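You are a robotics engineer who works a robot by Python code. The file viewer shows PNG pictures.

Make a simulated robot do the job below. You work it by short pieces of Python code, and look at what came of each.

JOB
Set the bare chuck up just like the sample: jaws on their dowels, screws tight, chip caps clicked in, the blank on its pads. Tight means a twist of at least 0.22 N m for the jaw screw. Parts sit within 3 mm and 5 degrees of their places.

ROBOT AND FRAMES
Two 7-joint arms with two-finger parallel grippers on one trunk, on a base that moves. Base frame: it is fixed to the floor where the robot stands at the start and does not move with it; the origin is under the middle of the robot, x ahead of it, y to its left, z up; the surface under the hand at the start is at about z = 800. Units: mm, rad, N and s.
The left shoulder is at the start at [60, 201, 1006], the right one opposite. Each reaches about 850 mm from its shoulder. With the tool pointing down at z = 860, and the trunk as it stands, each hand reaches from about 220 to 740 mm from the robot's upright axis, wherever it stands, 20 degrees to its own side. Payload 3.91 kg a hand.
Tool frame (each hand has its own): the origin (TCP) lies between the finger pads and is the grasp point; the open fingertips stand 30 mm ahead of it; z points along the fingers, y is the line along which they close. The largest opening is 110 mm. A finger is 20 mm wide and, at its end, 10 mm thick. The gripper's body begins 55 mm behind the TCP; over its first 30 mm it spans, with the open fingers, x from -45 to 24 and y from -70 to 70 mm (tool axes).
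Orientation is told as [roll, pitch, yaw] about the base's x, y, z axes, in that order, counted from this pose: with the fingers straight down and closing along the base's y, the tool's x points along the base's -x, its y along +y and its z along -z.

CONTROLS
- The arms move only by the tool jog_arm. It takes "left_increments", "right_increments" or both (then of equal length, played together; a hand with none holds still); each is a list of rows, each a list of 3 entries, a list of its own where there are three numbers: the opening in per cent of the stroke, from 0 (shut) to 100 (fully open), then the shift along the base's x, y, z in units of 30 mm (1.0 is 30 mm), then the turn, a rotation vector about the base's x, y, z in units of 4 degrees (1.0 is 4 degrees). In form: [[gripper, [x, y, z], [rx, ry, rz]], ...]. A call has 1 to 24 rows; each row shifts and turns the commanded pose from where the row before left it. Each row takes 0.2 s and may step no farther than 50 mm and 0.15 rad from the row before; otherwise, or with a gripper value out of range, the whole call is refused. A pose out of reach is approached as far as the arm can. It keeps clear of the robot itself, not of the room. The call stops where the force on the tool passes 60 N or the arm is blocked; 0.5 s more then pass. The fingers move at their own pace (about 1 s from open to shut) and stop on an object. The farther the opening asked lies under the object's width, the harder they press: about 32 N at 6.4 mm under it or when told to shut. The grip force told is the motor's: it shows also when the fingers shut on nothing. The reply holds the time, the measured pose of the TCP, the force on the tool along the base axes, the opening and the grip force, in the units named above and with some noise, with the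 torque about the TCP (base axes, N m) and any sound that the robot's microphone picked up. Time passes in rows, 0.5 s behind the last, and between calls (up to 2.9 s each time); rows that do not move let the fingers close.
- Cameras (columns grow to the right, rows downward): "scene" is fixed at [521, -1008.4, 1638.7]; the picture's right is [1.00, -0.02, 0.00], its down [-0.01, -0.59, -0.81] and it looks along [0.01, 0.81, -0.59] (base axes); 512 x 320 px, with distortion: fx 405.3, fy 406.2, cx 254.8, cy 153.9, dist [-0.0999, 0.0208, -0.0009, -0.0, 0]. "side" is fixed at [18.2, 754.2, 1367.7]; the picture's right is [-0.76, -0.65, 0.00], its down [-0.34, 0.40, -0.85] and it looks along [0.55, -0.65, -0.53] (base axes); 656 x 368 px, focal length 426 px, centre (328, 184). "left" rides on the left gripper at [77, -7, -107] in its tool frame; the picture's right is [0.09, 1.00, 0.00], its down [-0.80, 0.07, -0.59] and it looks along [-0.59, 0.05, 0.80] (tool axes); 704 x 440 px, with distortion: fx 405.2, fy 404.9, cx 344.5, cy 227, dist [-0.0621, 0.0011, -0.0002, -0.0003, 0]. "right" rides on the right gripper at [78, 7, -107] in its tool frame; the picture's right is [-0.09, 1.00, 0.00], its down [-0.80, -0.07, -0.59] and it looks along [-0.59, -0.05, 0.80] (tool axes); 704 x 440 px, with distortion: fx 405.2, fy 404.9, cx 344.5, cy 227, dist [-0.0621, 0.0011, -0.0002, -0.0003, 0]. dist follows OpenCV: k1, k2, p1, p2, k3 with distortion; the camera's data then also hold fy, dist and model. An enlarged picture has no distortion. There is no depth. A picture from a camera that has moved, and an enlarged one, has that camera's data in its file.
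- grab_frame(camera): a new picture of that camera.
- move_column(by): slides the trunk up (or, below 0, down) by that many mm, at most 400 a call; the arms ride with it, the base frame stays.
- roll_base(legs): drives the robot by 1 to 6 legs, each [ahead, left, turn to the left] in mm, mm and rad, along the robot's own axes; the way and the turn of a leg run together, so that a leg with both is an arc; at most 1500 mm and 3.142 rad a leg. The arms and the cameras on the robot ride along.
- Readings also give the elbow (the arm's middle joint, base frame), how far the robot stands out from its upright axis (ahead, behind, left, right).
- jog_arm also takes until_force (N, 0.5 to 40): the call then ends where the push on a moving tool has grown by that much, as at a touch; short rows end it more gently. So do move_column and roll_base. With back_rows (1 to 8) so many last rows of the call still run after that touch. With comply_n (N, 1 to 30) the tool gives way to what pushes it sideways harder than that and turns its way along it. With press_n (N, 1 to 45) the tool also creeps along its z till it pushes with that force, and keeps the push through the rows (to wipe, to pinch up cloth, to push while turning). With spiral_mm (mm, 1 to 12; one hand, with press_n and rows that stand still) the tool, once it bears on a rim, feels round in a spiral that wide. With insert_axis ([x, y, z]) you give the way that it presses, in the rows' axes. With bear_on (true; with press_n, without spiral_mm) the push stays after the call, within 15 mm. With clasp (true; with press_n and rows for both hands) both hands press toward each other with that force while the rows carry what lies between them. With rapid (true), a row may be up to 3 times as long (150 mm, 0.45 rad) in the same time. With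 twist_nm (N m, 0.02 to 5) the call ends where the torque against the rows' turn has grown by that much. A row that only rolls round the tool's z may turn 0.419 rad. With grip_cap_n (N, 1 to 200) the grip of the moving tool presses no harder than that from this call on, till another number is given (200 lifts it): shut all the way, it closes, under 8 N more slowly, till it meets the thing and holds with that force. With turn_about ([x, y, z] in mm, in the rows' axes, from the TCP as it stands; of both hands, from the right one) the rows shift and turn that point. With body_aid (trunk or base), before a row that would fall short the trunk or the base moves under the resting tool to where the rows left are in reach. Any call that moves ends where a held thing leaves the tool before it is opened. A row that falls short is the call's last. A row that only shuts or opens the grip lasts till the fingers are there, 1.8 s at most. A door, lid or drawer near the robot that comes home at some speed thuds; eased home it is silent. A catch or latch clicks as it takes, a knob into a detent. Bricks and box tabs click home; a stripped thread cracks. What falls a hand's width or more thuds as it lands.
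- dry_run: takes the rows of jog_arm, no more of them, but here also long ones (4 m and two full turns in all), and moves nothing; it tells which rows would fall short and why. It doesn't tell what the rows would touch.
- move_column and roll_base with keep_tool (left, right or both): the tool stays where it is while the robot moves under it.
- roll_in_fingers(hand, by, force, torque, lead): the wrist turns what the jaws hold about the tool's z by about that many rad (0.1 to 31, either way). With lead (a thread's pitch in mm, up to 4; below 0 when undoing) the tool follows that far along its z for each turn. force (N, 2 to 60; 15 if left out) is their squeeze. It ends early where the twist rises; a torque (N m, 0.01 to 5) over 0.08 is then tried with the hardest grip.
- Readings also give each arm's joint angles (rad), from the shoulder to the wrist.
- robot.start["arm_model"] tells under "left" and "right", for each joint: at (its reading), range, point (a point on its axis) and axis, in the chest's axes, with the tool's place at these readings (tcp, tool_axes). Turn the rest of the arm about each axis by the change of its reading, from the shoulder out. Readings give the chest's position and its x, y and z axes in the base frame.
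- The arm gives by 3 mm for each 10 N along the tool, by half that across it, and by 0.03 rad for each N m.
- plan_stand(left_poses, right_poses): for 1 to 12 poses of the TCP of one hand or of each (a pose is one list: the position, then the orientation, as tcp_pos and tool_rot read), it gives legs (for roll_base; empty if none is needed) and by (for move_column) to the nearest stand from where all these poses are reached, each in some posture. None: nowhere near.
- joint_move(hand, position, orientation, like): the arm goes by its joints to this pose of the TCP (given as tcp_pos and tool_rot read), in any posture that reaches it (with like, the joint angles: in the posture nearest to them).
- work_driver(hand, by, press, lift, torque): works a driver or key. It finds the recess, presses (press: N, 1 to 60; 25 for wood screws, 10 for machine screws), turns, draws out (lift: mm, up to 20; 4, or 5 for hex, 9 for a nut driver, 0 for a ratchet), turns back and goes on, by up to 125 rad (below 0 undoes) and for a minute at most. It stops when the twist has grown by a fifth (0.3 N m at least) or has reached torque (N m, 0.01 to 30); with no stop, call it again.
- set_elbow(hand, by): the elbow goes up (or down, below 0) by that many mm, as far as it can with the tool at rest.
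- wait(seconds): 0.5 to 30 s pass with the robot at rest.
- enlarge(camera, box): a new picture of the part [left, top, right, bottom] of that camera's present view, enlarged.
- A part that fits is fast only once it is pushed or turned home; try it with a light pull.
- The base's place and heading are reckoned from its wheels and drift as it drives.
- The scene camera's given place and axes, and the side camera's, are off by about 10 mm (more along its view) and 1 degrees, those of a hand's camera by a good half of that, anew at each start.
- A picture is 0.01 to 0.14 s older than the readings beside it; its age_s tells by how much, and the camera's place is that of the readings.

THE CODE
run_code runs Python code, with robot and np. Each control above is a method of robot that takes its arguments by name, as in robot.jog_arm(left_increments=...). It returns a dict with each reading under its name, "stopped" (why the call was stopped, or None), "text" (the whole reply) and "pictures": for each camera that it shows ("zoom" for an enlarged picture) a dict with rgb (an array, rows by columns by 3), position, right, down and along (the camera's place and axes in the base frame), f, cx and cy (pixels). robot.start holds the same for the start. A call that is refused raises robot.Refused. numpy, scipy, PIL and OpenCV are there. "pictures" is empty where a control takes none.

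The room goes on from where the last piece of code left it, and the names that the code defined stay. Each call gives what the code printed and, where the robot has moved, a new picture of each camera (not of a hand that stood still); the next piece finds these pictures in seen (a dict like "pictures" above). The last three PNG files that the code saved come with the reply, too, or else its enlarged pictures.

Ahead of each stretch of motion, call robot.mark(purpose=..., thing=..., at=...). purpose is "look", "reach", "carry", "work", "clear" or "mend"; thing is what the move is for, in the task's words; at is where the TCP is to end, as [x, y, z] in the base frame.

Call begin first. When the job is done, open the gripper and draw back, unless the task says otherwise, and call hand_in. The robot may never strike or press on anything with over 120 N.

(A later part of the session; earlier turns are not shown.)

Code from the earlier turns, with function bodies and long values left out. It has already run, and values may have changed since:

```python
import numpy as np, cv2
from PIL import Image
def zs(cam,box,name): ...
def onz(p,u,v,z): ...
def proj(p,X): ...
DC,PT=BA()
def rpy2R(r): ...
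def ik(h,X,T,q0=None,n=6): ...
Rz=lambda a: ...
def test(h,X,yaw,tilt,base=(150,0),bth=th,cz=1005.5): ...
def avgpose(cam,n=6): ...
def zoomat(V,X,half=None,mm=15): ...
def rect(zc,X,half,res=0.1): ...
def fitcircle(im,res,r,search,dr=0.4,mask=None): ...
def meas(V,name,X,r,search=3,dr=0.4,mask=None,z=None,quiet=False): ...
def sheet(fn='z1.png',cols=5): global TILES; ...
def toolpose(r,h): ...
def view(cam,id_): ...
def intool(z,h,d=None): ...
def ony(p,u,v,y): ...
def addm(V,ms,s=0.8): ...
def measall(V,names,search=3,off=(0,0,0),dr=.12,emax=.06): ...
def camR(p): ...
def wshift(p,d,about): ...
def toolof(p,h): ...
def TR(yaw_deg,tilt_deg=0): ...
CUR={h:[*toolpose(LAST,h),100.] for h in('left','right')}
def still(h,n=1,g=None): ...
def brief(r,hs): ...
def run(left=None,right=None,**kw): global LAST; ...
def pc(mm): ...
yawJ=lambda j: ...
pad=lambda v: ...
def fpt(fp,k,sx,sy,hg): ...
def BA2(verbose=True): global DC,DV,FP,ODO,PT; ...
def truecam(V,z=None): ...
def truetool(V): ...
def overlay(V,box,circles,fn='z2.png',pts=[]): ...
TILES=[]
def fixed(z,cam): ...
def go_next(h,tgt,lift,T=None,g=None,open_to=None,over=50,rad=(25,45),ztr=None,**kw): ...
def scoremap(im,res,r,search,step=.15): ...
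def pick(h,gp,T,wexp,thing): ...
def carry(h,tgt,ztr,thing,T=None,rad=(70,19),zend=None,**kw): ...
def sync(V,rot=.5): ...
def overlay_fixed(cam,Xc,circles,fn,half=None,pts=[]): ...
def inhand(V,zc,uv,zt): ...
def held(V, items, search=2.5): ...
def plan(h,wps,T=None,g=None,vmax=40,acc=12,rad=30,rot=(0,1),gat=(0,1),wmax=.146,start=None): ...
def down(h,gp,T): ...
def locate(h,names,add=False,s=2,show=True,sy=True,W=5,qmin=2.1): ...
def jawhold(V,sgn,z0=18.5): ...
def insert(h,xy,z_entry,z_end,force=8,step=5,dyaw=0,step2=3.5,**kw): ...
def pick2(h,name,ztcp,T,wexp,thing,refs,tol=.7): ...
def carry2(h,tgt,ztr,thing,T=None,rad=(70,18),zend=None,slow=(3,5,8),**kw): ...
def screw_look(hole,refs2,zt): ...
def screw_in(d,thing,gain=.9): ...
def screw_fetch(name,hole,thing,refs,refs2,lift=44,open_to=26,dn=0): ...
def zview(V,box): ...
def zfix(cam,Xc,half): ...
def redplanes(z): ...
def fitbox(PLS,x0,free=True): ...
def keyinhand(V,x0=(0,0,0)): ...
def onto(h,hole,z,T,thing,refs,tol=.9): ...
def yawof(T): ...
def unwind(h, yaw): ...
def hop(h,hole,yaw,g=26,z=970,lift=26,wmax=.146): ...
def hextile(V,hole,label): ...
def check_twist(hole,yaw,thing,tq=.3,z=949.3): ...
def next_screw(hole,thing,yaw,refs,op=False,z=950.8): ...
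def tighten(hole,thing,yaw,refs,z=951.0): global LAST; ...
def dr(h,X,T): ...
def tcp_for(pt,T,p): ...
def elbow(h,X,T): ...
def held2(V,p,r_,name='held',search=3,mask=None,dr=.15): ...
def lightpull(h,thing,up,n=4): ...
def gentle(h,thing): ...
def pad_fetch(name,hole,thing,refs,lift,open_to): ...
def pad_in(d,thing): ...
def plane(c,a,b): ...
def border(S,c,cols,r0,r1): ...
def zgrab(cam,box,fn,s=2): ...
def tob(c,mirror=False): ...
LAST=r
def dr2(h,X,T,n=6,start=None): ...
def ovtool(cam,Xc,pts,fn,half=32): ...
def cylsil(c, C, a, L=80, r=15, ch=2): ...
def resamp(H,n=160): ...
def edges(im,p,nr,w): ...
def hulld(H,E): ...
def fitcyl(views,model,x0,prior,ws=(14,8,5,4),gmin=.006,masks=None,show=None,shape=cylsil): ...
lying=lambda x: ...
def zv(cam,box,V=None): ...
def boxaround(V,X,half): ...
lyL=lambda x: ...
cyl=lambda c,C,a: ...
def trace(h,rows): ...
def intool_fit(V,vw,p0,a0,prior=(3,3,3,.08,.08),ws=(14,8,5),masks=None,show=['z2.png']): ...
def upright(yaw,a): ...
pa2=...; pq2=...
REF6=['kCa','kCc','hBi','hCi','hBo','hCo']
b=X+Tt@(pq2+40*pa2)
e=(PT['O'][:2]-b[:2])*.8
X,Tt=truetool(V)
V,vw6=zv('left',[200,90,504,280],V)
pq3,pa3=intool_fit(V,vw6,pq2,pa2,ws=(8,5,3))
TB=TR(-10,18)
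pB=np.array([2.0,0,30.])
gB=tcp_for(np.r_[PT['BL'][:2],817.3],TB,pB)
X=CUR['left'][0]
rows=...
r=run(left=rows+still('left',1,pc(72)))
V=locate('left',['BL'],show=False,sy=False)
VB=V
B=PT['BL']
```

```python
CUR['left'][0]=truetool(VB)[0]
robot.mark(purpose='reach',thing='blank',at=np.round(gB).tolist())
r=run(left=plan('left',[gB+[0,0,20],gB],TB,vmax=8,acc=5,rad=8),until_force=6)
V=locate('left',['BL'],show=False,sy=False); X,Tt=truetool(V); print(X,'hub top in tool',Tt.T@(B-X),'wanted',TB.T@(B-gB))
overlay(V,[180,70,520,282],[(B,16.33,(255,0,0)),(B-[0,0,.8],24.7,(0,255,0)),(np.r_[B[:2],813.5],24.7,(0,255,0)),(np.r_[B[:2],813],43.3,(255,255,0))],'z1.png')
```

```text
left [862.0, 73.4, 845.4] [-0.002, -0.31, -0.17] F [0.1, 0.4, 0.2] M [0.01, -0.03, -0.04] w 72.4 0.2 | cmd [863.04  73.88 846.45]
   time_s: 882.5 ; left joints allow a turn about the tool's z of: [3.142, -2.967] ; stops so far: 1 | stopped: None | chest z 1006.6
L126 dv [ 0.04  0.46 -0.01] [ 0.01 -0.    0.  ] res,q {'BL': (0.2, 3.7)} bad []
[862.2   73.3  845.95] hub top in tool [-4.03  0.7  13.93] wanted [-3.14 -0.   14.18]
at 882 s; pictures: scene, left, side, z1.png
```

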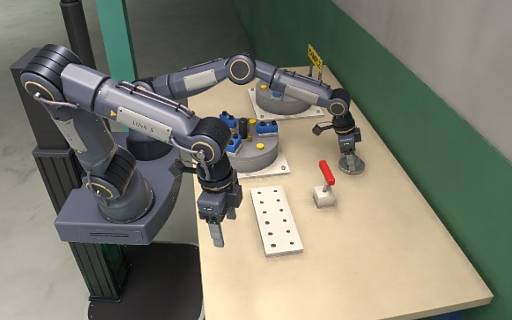

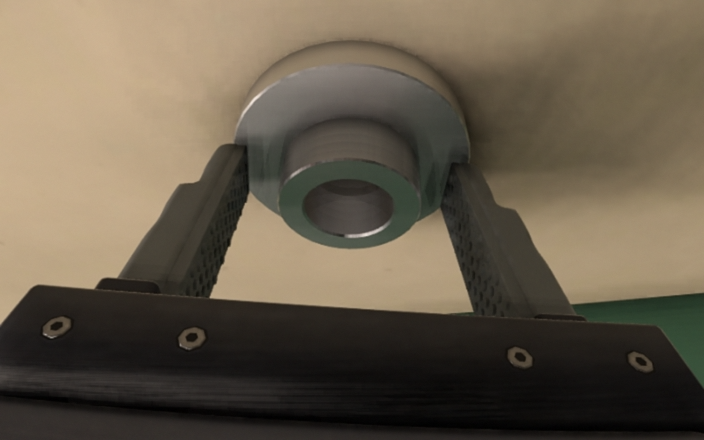

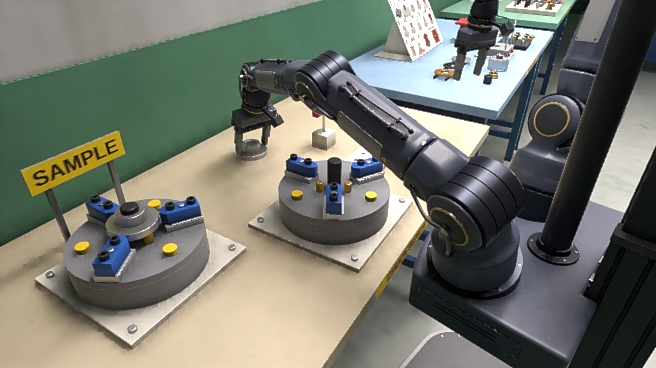

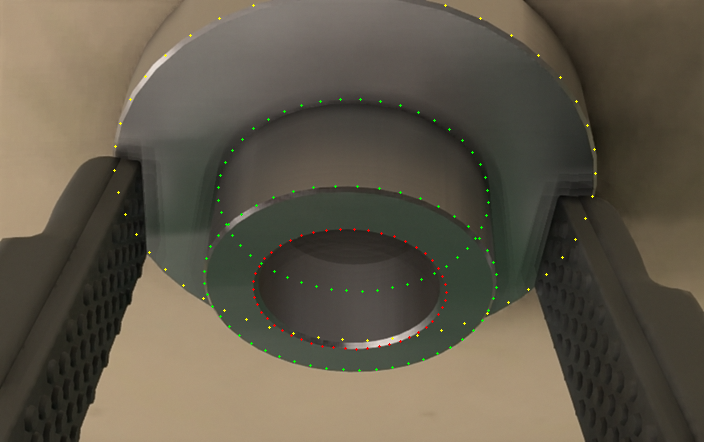

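```python
r=run(left=still('left',3,0)); assert 46<r['left_gripper_width']<51
V0=locate('left',['BL'],show=False,sy=False); X,Tt=truetool(V0); qB0,_=held2(V0,Tt.T@(B-X),16.33); TILES.clear(); TB0=Tt
robot.mark(purpose='carry',thing='blank',at=[501,151,945])
r=run(left=[[0,[0,0,d_/30],[0,0,0]] for d_ in (2,4,6,5,2)]+still('left',3,0))
V=view('left','Lb2'); qB1,_=held2(V,qB0,16.33); TILES.clear(); X,Tt=truetool(V); Bn=X+Tt@qB1; print(Bn)
overlay(V,[180,30,520,242],[(Bn,16.33,(255,0,0)),(Bn-[0,0,.8],24.7,(0,255,0)),(Bn-[0,0,20.4],24.7,(0,255,0)),(Bn-[0,0,21],43.3,(255,255,0)),(Bn-[0,0,33.4],43.3,(0,255,255))],'z1.png')
```

```text
left [862.3, 73.2, 845.5] [0.0, -0.306, -0.168] F [-0.62, 0.66, 0.14] M [0.14, -0.14, -0.01] w 49.2 31.8 | cmd [863.04  73.88 846.45]
   time_s: 883.6 ; left joints allow a turn about the tool's z of: [3.142, -2.967] ; stops so far: 1 | stopped: None | chest z 1006.6
L127 dv [-0.79  0.58 -1.23] [0.01 0.02 0.  ] res,q {'BL': (0.7, 3.3)} bad []
 held held [-3.95 -0.09 13.93] r 16.27 e 0.023
left [861.7, 73.5, 863.9] [-0.006, -0.305, -0.165] F [0.02, 0.18, -7.69] M [0.07, 0.08, 0.02] w 49.2 32.2 | cmd [863.04  73.88 865.45]
   time_s: 885.3 ; left joints allow a turn about the tool's z of: [3.142, -2.967] ; stops so far: 1 | stopped: None | chest z 1007.3
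 held held [-3.94 -0.12 13.93] r 16.24 e 0.025
[870.52  72.73 853.86]
at 885 s; pictures: scene, left, side, z1.png
```

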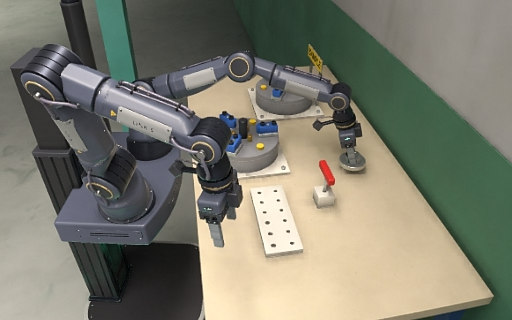

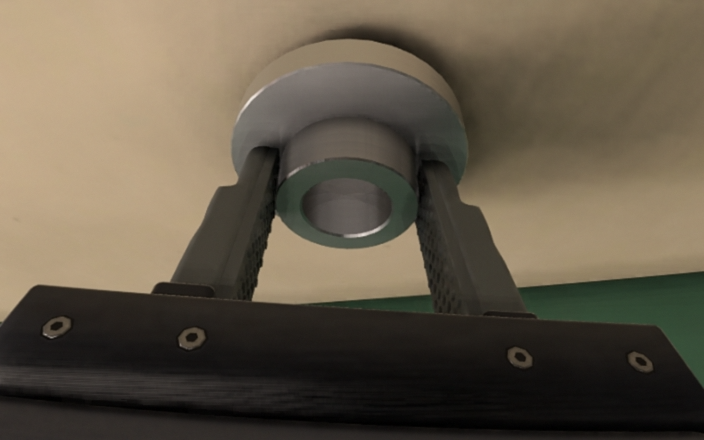

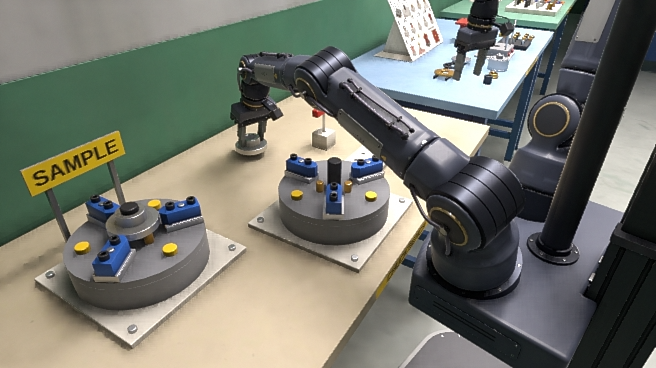

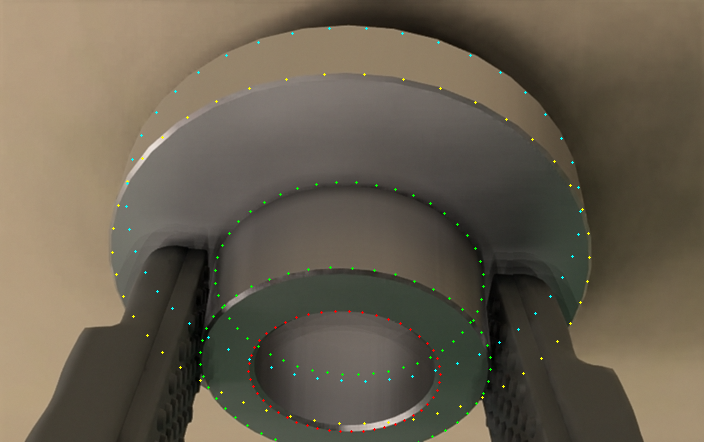

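```python
aB=TB0.T@np.array([0,0,-1.]); qb=qB1+34.4*aB
CUR['left'][0]=X
TC=CUR['left'][1]; hB=tcp_for(np.r_[PT['O'][:2],951],Tt,qb)
rows=plan('left',[[790,92,1012],np.r_[hB[:2]+[12,-2],1012],hB],None,vmax=25,acc=7,rad=[80,10])
print(hB,len(rows),robot.dry_run(left_increments=rows+[[0,[0,0,-1.8],[0,0,0]]][:24-len(rows)])['text'][:300])
txt=robot.dry_run(left_increments=rows)['text']; assert 'every row' in txt and len(rows)<24
r=run(left=rows+still('left',1,0)); print(r['left_joint angles'],r['left_elbow'])
if not r['stopped']:
    V=locate('left',['kCa','kCb','kCc','hBi','hCi','hBo','hCo','hAo','pPa'],show=True,sy=False); X,Tt=truetool(V); qB2,_=held2(V,qB1,16.33); TILES.clear()
    b=X+Tt@(qB2+34.4*aB); print('bottom',b,b[:2]-PT['O'][:2],np.round(Tt@aB,4).tolist())
    overlay_fixed('side',np.r_[PT['O'][:2],935],[(np.r_[PT['O'][:2],939.7],15,(255,0,0)),(b+[0,0,1],43.5,(0,255,0)),(b+[0,0,13.4],43.5,(0,255,0))],'z2.png')
    overlay_fixed('scene',np.r_[PT['O'][:2],935],[(np.r_[PT['O'][:2],939.7],15,(255,0,0)),(b+[0,0,1],43.5,(0,255,0)),(b+[0,0,13.4],43.5,(0,255,0))],'z3.png')
```

```text
[500.65 151.19 997.5 ] 22 every row is in reach
left [499.5, 151.1, 998.6] [-0.007, -0.305, -0.165] F [-0.3, -0.5, -6.9] M [0.0, 0.06, -0.03] w 49.2 32.0 | cmd [500.65 151.19 997.5 ]
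   time_s: 890.1 ; left joints allow a turn about the tool's z of: [3.491, -2.443] ; stops so far: 1 | stopped: None | chest z 1007.3
[-0.393, 0.028, -0.026, 2.135, -0.515, 0.857, 0.506] [201.4, 322.0, 1329.8]
L128 dv [-0.2  -0.13 -1.26] [ 0.21 -0.05 -0.42] res,q {'kCc': (0.5, 3.5), 'hBi': (0.3, 2.9), 'hBo': (0.6, 3.1), 'hAo': (1.5, 2.9)} bad ['kCb']
 held held [-3.93 -0.12 13.93] r 16.25 e 0.023
bottom [507.58 149.02 952.37] [-0.75 -0.44] [-0.001, -0.0066, -1.0]
at 890 s; pictures: scene, left, side, z1.png, z2.png, z3.png
```

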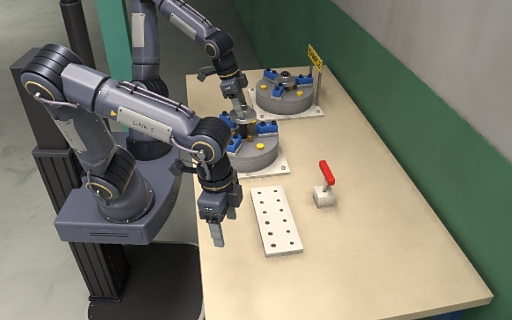

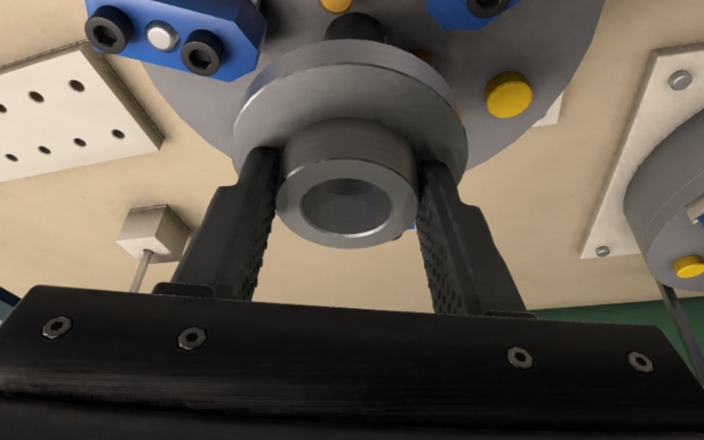

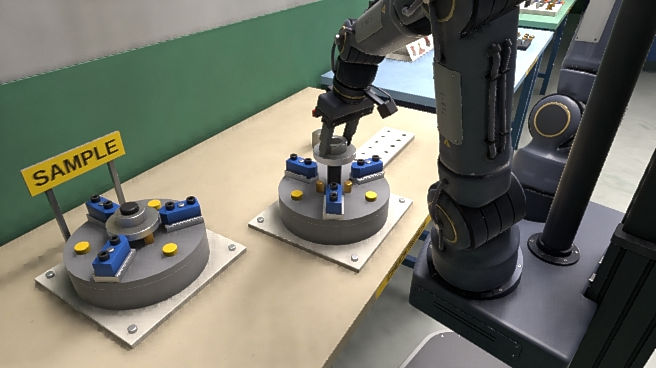

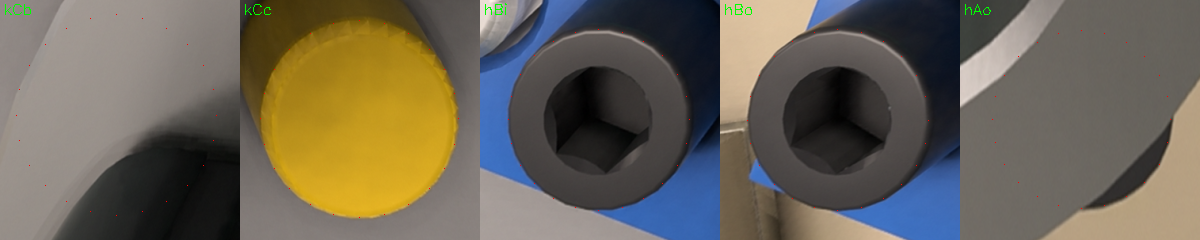

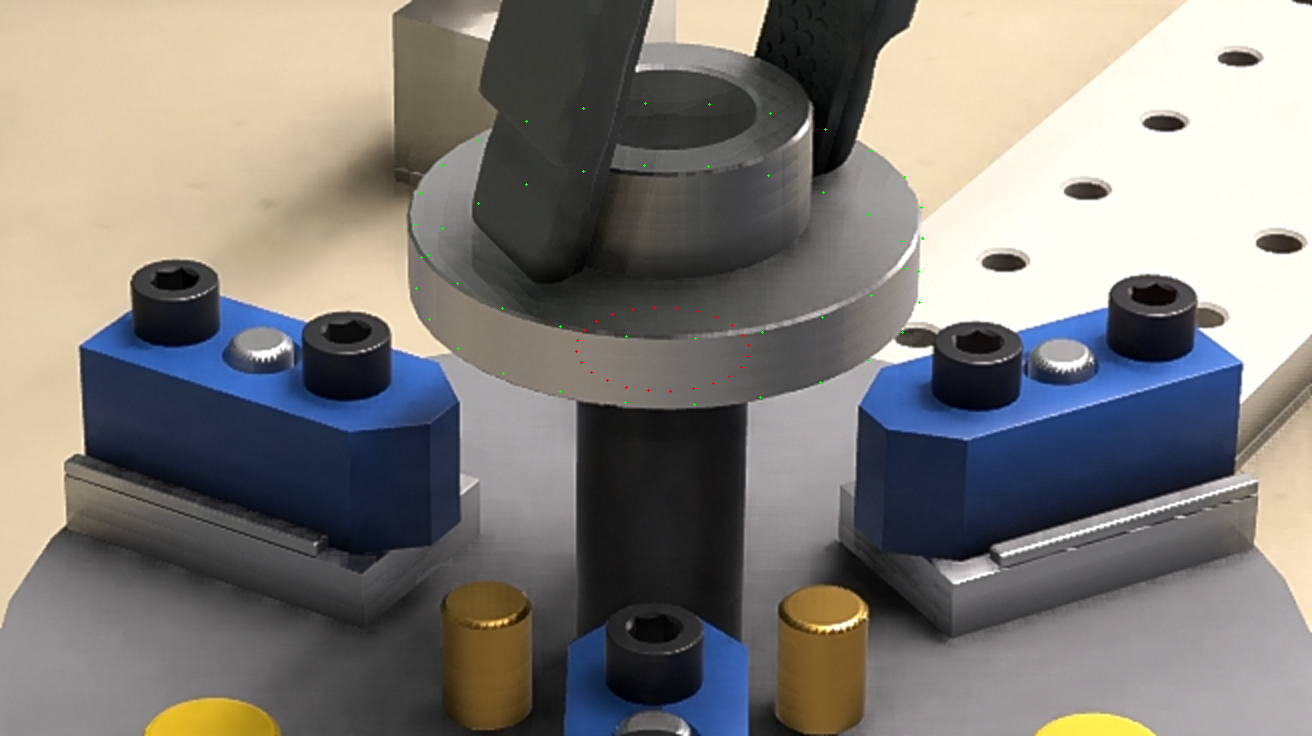

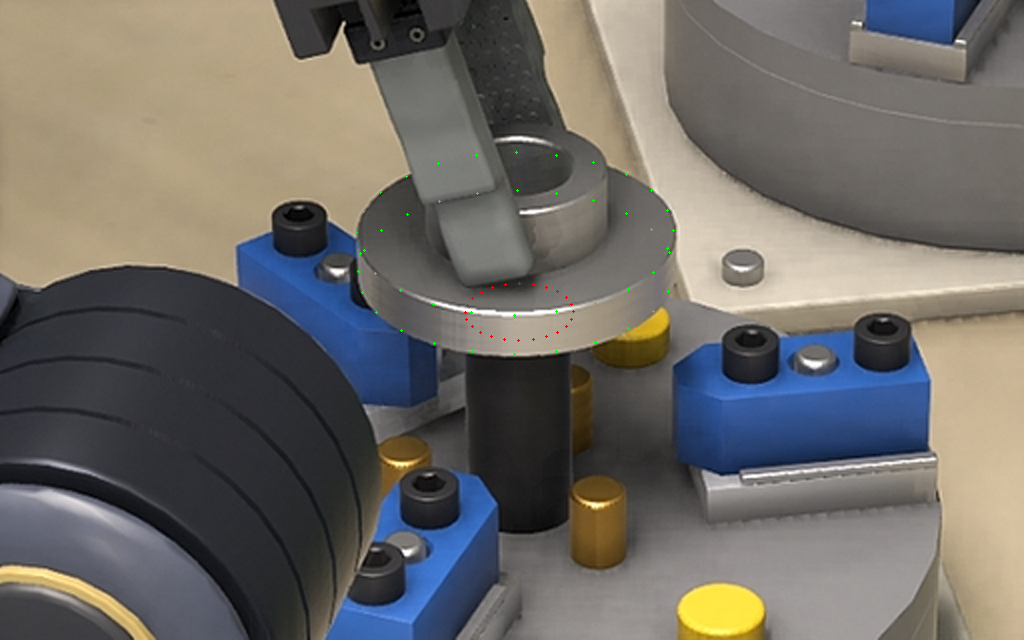

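```python
CUR['left'][0]=X
rows=[[0,[.35/30,.08/30,-3/30],[np.degrees(.0033)/4,0,0]]]*2+[[0,[0,0,-3/30],[0,0,0]]]*15+[[0,[0,0,-2/30],[0,0,0]]]*5
r=run(left=rows,until_force=11)
V=locate('left',['kCc','hBi','hCi','hBo','hCo'],show=False,sy=False); X,Tt=truetool(V); qB3,_=held2(V,qB1,16.33); TILES.clear()
b=X+Tt@(qB3+34.4*aB); print('bottom',b,b[:2]-PT['O'][:2],np.round(Tt@aB,4).tolist())
cs=lambda o:[(np.r_[o[:2],899],43.5,(0,255,0)),(np.r_[o[:2],911.4],43.5,(0,255,0))]
overlay_fixed('side',np.r_[PT['O'][:2],910],cs(PT['O']),'z2.png'); overlay_fixed('scene',np.r_[PT['O'][:2],910],cs(PT['O']),'z3.png')
```

```text
left [500.1, 150.8, 958.8] [0.004, -0.312, -0.171] F [-3.1, -0.9, -6.6] M [-0.05, 0.21, -0.05] w 49.2 32.0 | cmd [500.1 150.8 958.8]
   time_s: 893.8 ; left joints allow a turn about the tool's z of: [3.665, -2.443] ; stops so far: 1 ; stopped in row 16 (left hand): the force on the tool changed by as much as was asked; the commanded pose now lies on the row's line, as far along as the tool got | stopped: stopped in row 16 (left hand): the force on the tool changed by as much as was asked; the commanded pose now lies on the row's line, as far along as the tool got | chest z 1007.1
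L129 dv [-0.1   1.05 -0.63] [0.01 0.1  0.16] res,q {'kCc': (0.7, 3.9), 'hBi': (0.1, 3.4), 'hCi': (0.2, 2.6), 'hBo': (0.2, 3.5)} bad []
 held held [-2.89 -0.92 13.58] r 16.10 e 0.029
bottom [506.88 149.65 912.09] [-1.45  0.19] [0.0064, 0.0068, -1.0]
at 894 s; pictures: scene, left, side, z2.png, z3.png
```

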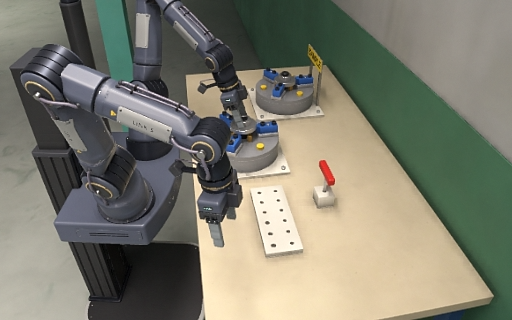

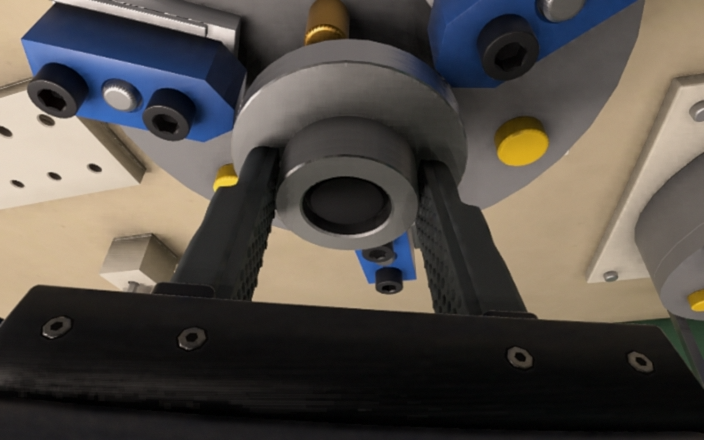

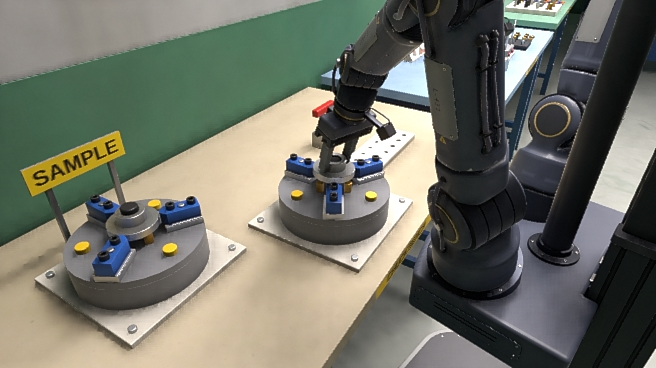

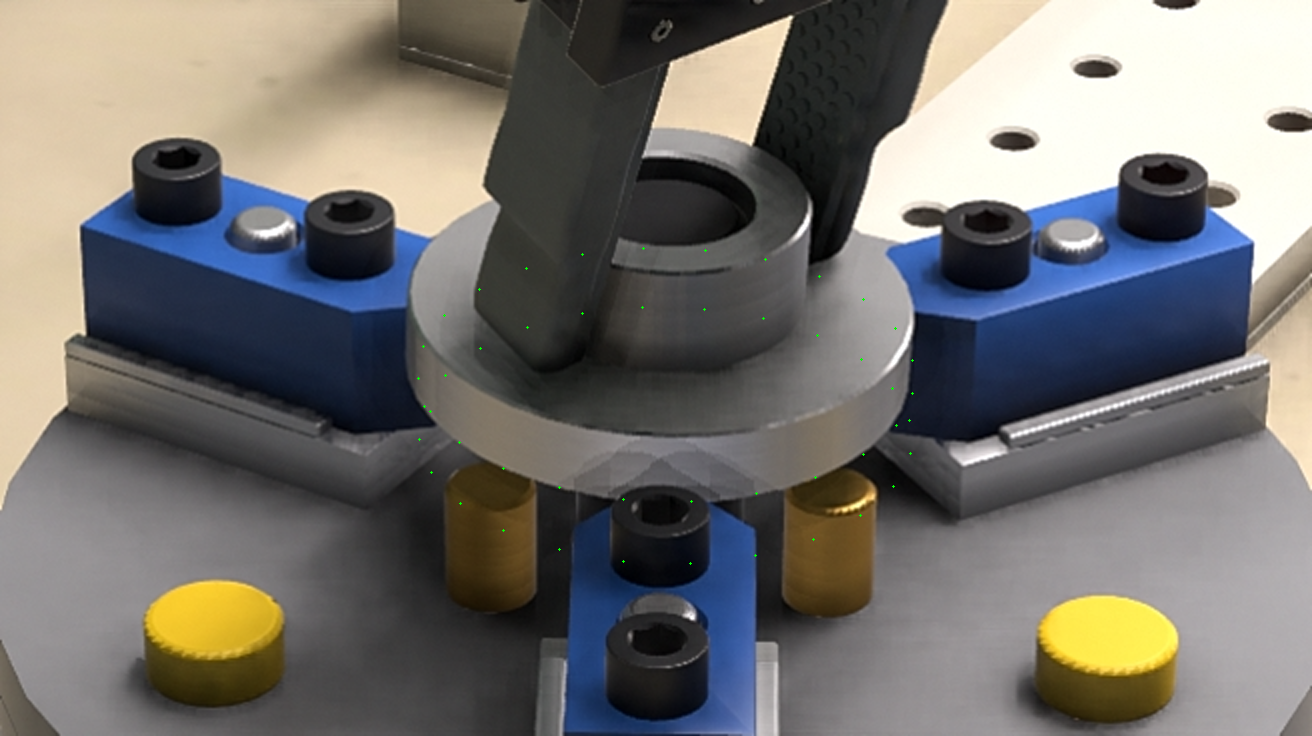

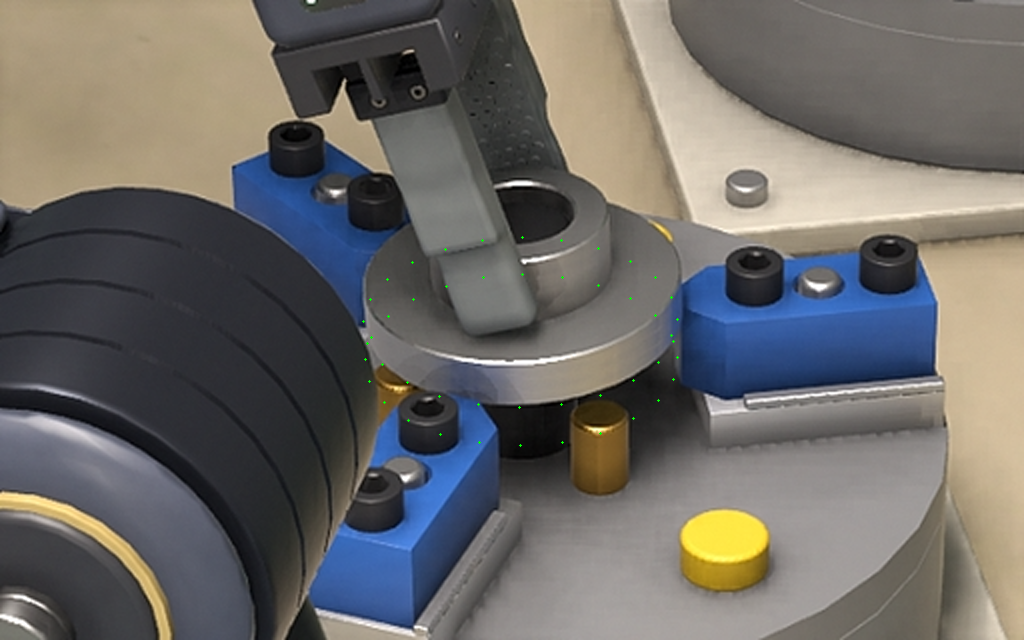

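```python
VJ=V
O=PT['O']
def nose(k): a=np.radians(8.6+120*k); return np.r_[O[:2]+44*np.array([np.cos(a),np.sin(a)]),913]
print({k:(np.round(np.hypot(*(PT[k]-O)[:2]),2),np.round(np.degrees(np.arctan2(*(PT[k]-O)[1::-1])),1)) for k in('hAi','hAo','hBi','hBo','hCi','hCo')})
ims=[]
for k in (1,2):
    _,(c,im)=zv('left',boxaround(VJ,nose(k),40),VJ); ims.append(im)
Image.fromarray(np.hstack(ims)).save('z1.png')
cA=fixed(view('scene','s'),'scene'); u,v=proj(cA,nose(0))[0]
z=robot.enlarge(camera='scene',box=[int(u-16),int(v-10),int(u+16),int(v+10)])['pictures']['zoom']; Image.fromarray(cv2.resize(z['rgb'],None,fx=2,fy=2,interpolation=cv2.INTER_CUBIC)).save('z2.png')
z=robot.enlarge(camera='scene',box=[262,66,310,96])['pictures']['zoom']; Image.fromarray(cv2.resize(z['rgb'],None,fx=2,fy=2,interpolation=cv2.INTER_CUBIC)).save('z3.png')
```

```text
{'hAi': (np.float64(66.1), np.float64(8.9)), 'hAo': (np.float64(104.12), np.float64(8.8)), 'hBi': (np.float64(65.99), np.float64(-111.2)), 'hBo': (np.float64(103.97), np.float64(-111.2)), 'hCi': (np.float64(66.01), np.float64(128.7)), 'hCo': (np.float64(104.06), np.float64(128.7))}
at 894 s; pictures: z1.png, z2.png, z3.png
```

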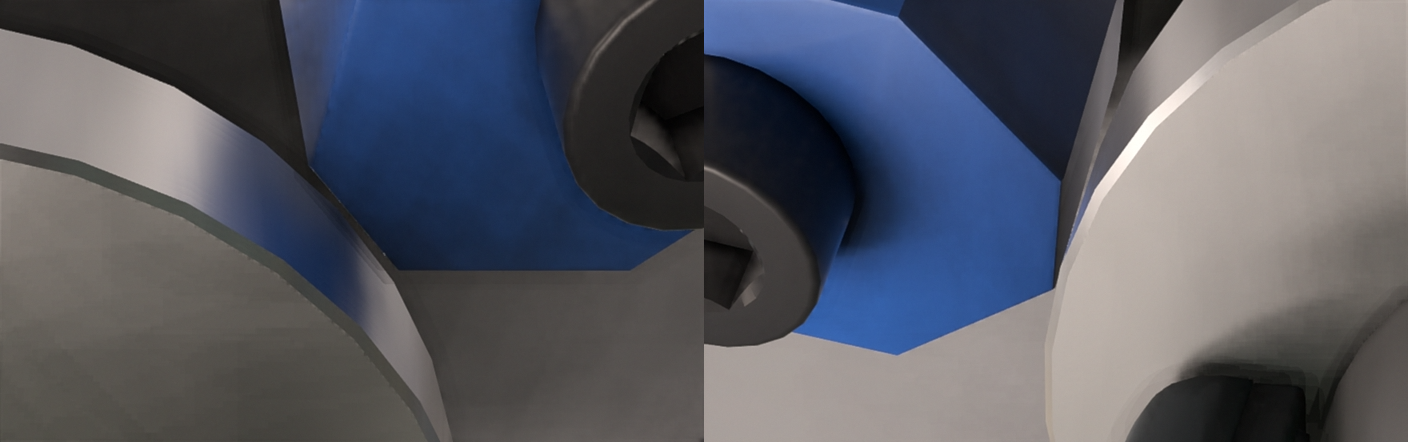

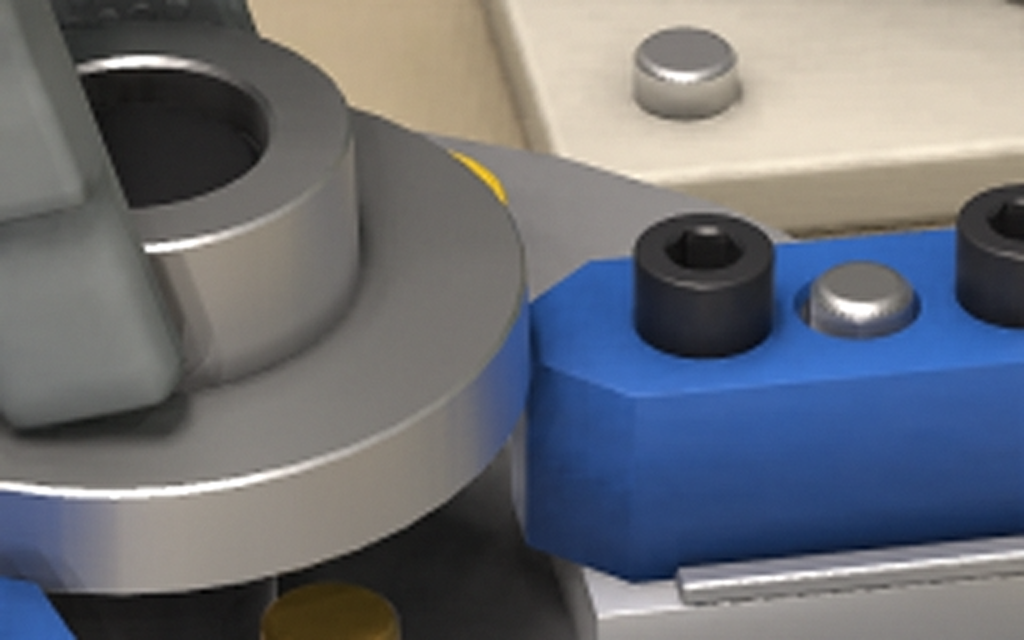

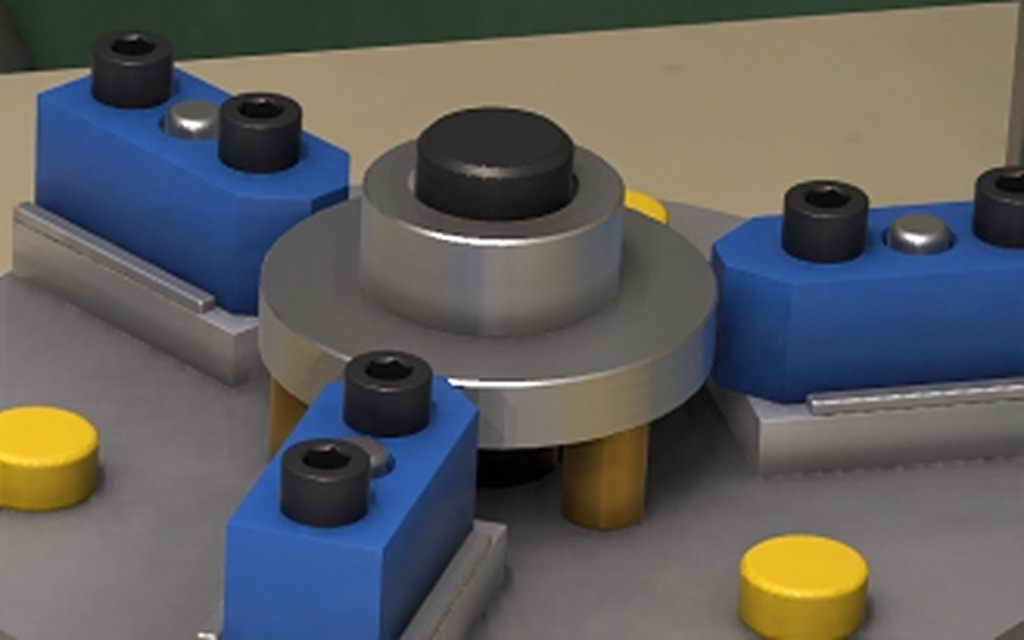

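```python
cs_=[]
for k in (1,2):
    _,(c,im)=zv('left',boxaround(VJ,nose(k),40),VJ); cs_.append(c)
for c,k,pp in((cs_[0],1,((310,166),(399,270))),(cs_[1],2,((357,181),(351,288)))):
    a=np.radians(8.8+120*k); u_=np.array([np.cos(a),np.sin(a),0]); t_=np.array([-u_[1],u_[0],0])
    for z_ in (913.5,914,914.5):
        print(k,z_,[(round(float((onz(c,*p,z_)-O)@u_),2),round(float((onz(c,*p,z_)-O)@t_),2)) for p in pp])
_,vf=zv('left',[180,25,520,237],VJ)
X,Tt=truetool(VJ); ctr=X+Tt@(qB1+27.4*aB); print('pred',ctr-[O[0],O[1],0])
def fl(c,C,a,L,r): return cylsil(c,C,a,L,r,.8)
mdl=lambda x:(x[:3],np.array([x[3],x[4],1.]),14.0,x[5])
mk=lambda E:(E[:,1]<290)
xf=fitcyl([vf],mdl,np.r_[ctr,-(Tt@aB)[:2],43.7],np.array([1.5,1.5,.5,.01,.01,.5]),ws=(8,5,3),masks=[mk],shape=fl,show=['z2.png'],gmin=.004); print(xf[:2]-O[:2])
print(LAST['text'][:330])
```

```text
1 913.5 [(44.68, 5.4), (44.71, -4.65)]
1 914 [(44.82, 5.7), (44.85, -4.31)]
1 914.5 [(44.96, 6.01), (44.99, -3.96)]
2 913.5 [(44.38, -4.37), (44.23, 5.34)]
2 914 [(44.31, -4.8), (44.16, 4.87)]
2 914.5 [(44.25, -5.23), (44.09, 4.4)]
pred [ -0.27   0.74 919.09]
fit [508.71 150.07 919.17  -0.04  -0.    43.76] n 91 med res 0.15
[0.38 0.62]
time_s: 893.8
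left_tcp_pos: [500.1, 150.8, 958.8]
left_tool_rot: [0.004, -0.312, -0.171]
left_contact_force: [-3.1, -0.9, -6.6]
left_ft_torque: [-0.05, 0.21, -0.05]
left_gripper_width: 49.2
left_finger_force: 32.0
left_joint angles: [-0.372, 0.101, -0.051, 2.213, -0.606, 0.71, 0.583]
left_elbow: [224.5, 309.5, 1327.5]
right_tcp_
at 894 s; pictures: z2.png
```

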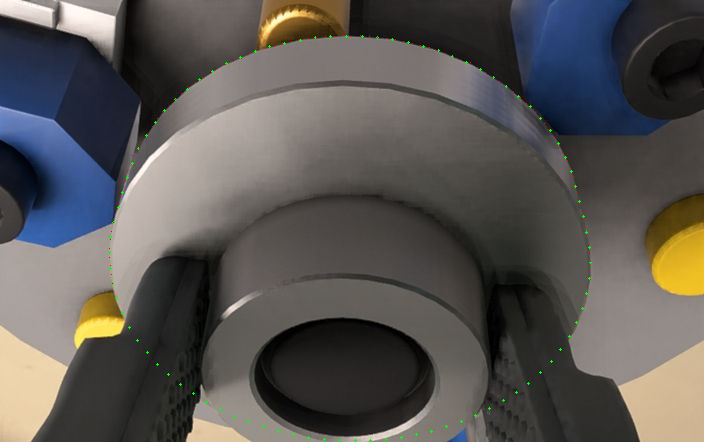

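```python
r=run(left=[[0,[-1.1/30,-.6/30,.5/30],[0,0,0]]]+still('left',3,0))
F=np.array(r['left_contact_force']); print(F)
V=locate('left',['kCc','hBi','hCi','hBo','hCo'],show=False,sy=False); X,Tt=truetool(V)
_,vf=zv('left',[180,25,520,237],V); ctr=X+Tt@(qB1+27.4*aB)
xf=fitcyl([vf],mdl,np.r_[ctr,-(Tt@aB)[:2],43.76],np.array([1.5,1.5,.5,.01,.01,.2]),ws=(8,5,3),masks=[mk],shape=fl,show=['z2.png'],gmin=.004); print(np.round(xf[:2]-O[:2],2),np.round(xf[3:5],3).tolist())
```

```text
left [499.6, 150.5, 959.1] [0.005, -0.306, -0.171] F [-0.11, -0.19, -7.86] M [-0.01, 0.08, 0.01] w 49.2 31.7 | cmd [499.  150.2 959.3]
   time_s: 894.6 ; left joints allow a turn about the tool's z of: [3.665, -2.443] ; stops so far: 1 | stopped: None | chest z 1007.3
[ 0.4  0.6 -8.3]
L135 dv [-0.05  1.09 -0.83] [-0.26  0.21  0.18] res,q {'kCc': (1.6, 3.8), 'hBi': (0.4, 3.3), 'hCi': (0.6, 2.7), 'hBo': (0.4, 3.7)} bad []
fit [508.27 149.69 919.66  -0.03  -0.    43.75] n 91 med res 0.16
[-0.06  0.23] [-0.031, -0.002]
at 895 s; pictures: scene, side, z2.png
```

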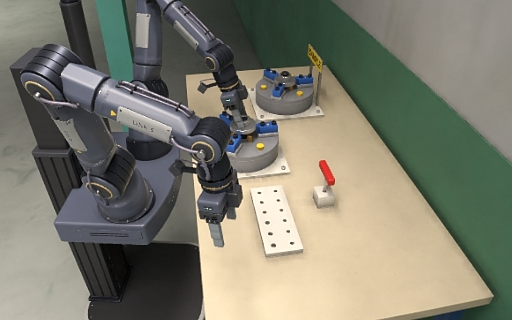

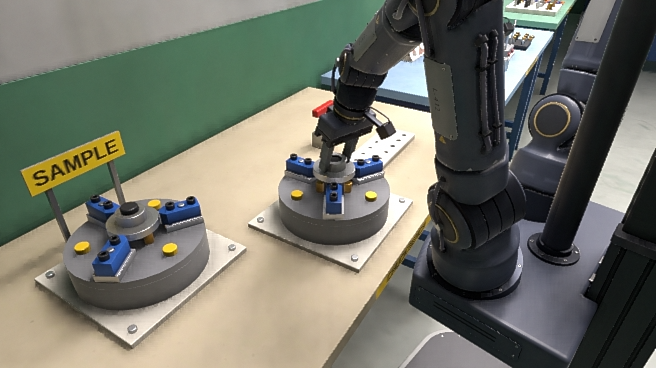

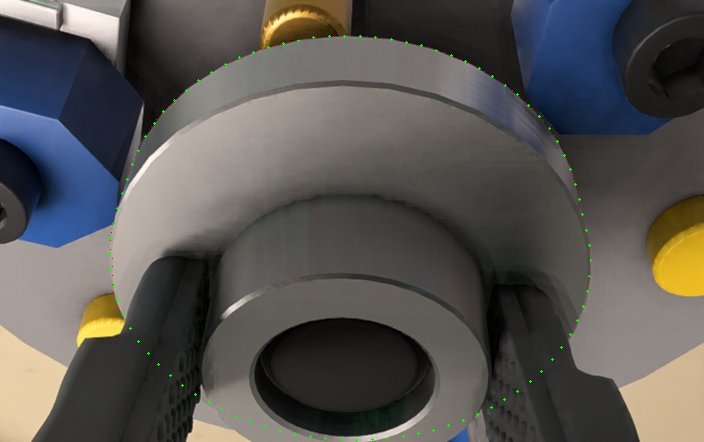

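```python
rows=[[0,[-.25/30,-.15/30,-1.5/30],[0,0,0]]]+[[0,[0,0,-1.5/30],[0,0,0]]]*12
r=run(left=rows,until_force=11)
V=locate('left',['kCc','hBi','hCi','hBo','hCo'],show=False,sy=False); X,Tt=truetool(V); CUR['left'][0]=X
b=X+Tt@(qB1+34.4*aB); print('bottom',b,b[:2]-PT['O'][:2],np.round(Tt@aB,4).tolist())
overlay_fixed('side',np.r_[PT['O'][:2],910],cs(PT['O']),'z2.png'); overlay_fixed('scene',np.r_[PT['O'][:2],910],cs(PT['O']),'z3.png')
```

```text
left [498.7, 149.7, 943.9] [0.005, -0.306, -0.171] F [-0.6, 0.3, -7.6] M [-0.01, 0.08, 0.03] w 49.2 32.1 | cmd [498.7 149.7 943.9]
   time_s: 897.9 ; left joints allow a turn about the tool's z of: [3.665, -2.443] ; stops so far: 1 ; stopped in row 13 (left hand): the force on the tool changed by as much as was asked; the commanded pose now lies on the row's line, as far along as the tool got | stopped: stopped in row 13 (left hand): the force on the tool changed by as much as was asked; the commanded pose now lies on the row's line, as far along as the tool got | chest z 1007.2
L137 dv [-0.56  0.04 -0.4 ] [-0.13  0.24 -0.21] res,q {'kCc': (1.6, 3.9), 'hBi': (0.3, 3.4), 'hCi': (1.4, 2.8), 'hBo': (0.4, 3.8)} bad []
bottom [507.38 149.38 898.19] [-0.95 -0.07] [0.0017, 0.007, -1.0]
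at 898 s; pictures: scene, left, side, z2.png, z3.png
```

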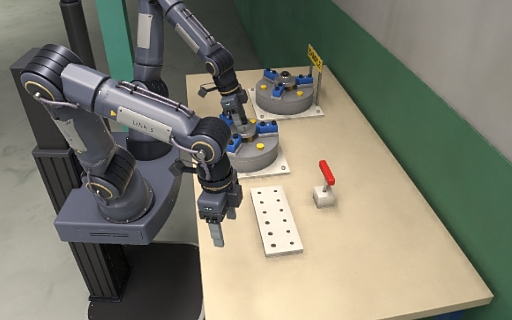

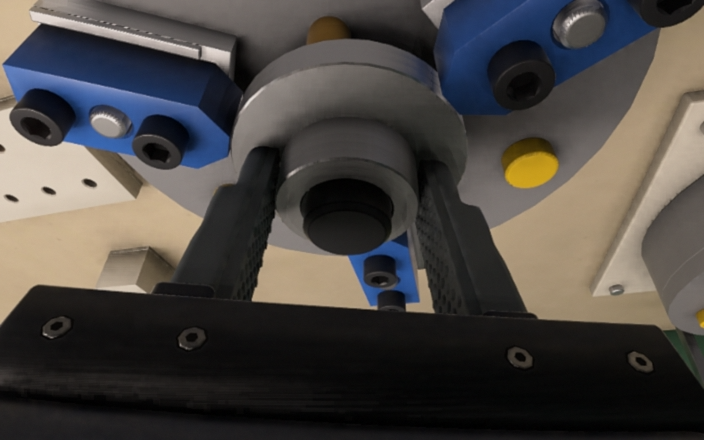

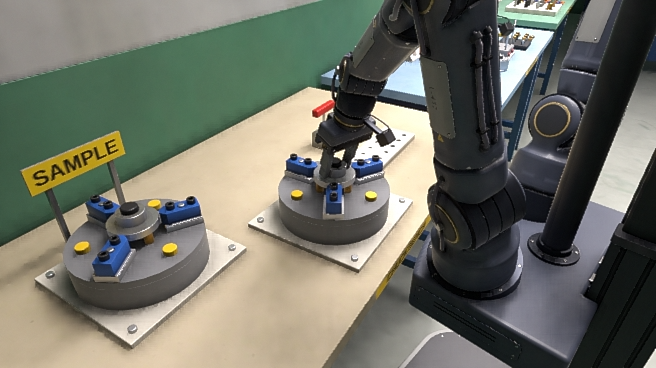

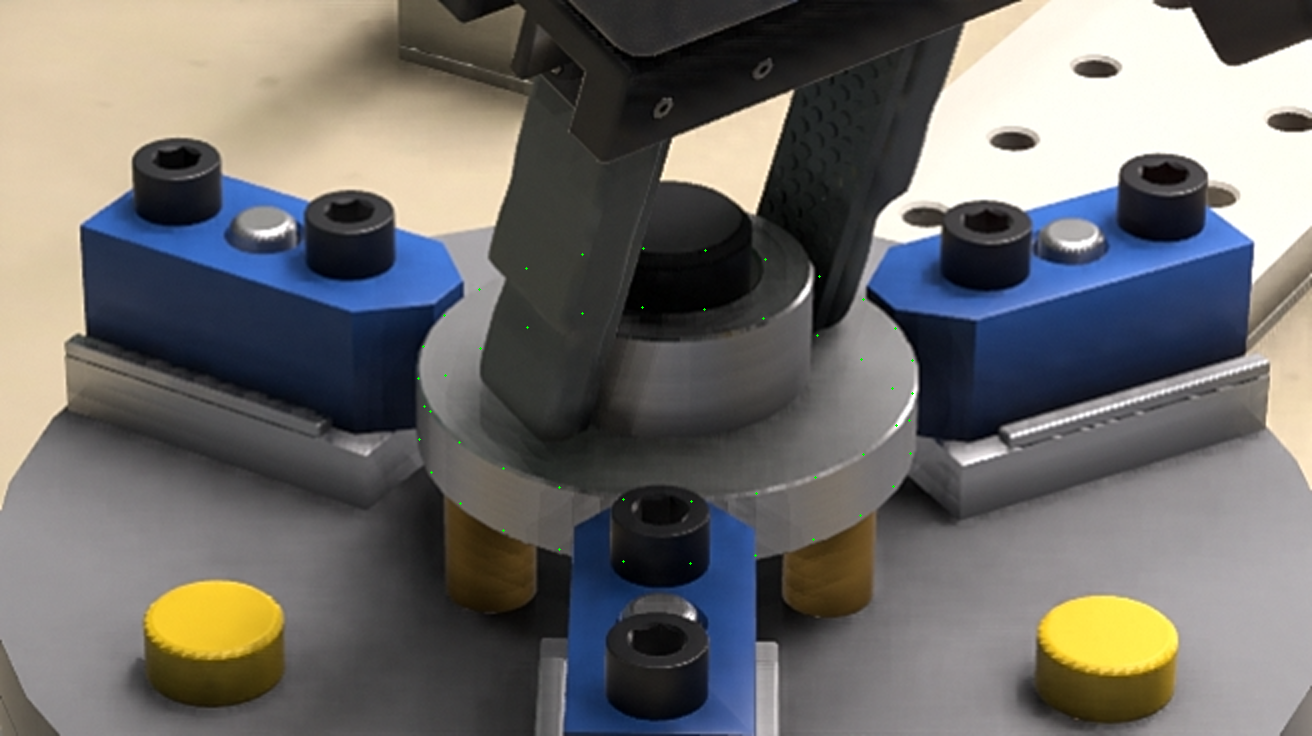

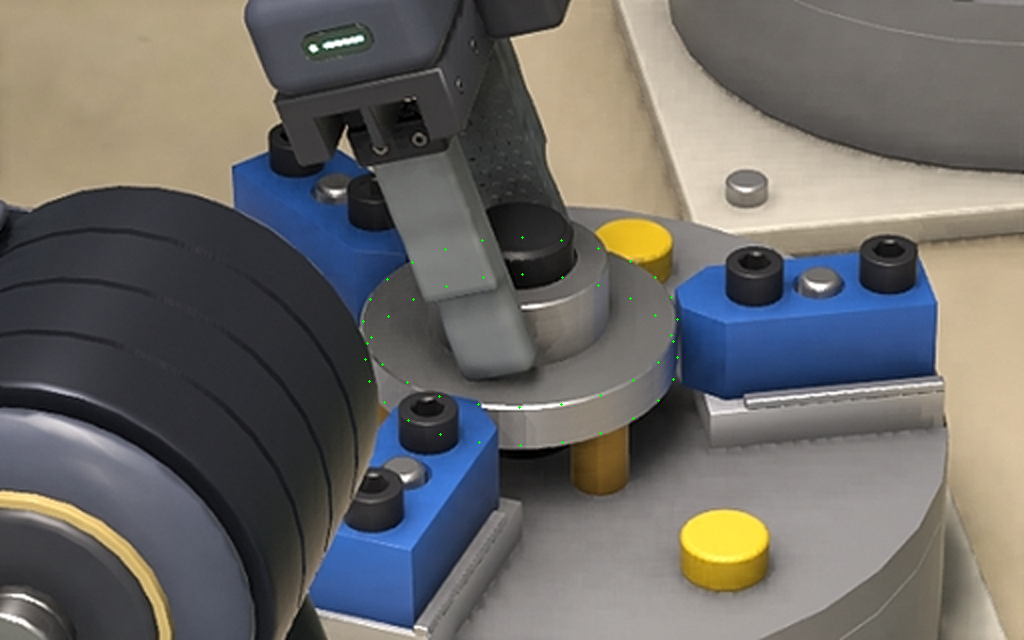

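```python
X=CUR['left'][0]; park=np.array([500.,285,1075])
rows=[[0,[0,0,-.8/30],[0,0,0]]]+still('left',1,pc(59))
rows+=plan('left',[X+[0,0,85],park],TR(-30,-3),pc(70),rad=35,rot=(.35,1),gat=(.35,1),start=[X-[0,0,.8],CUR['left'][1],pc(59)])
txt=robot.dry_run(left_increments=rows)['text']; print(len(rows),txt[:200]); assert 'every row' in txt
robot.mark(purpose='clear',thing='blank',at=park.tolist())
r=run(left=rows)
cs=lambda o:[(np.r_[o[:2],898.8],43.75,(0,255,0)),(np.r_[o[:2],911.2],43.75,(0,255,0)),(np.r_[o[:2],931.6],24.7,(255,0,0)),(np.r_[o[:2],941.7],13,(0,255,255))]
OS=np.array([675.,510,0])
overlay_fixed('side',np.r_[O[:2],900],cs(O),'z1.png',half=38); overlay_fixed('side',np.r_[OS[:2],900],cs(OS),'z2.png',half=48)
zs('scene',[200,62,330,180],'z3.png')
```

```text
11 every row is in reach
left [498.5, 285.5, 1075.4] [-0.006, 0.059, -0.518] F [-0.4, -0.3, 0.2] M [0.0, -0.02, -0.02] w 70.5 0.0 | cmd [ 500.  285. 1075.]
   time_s: 901.0 ; left joints allow a turn about the tool's z of: [2.618, -3.316] ; stops so far: 1 | stopped: None | chest z 1007.3
at 901 s; pictures: scene, left, side, z1.png, z2.png, z3.png
```

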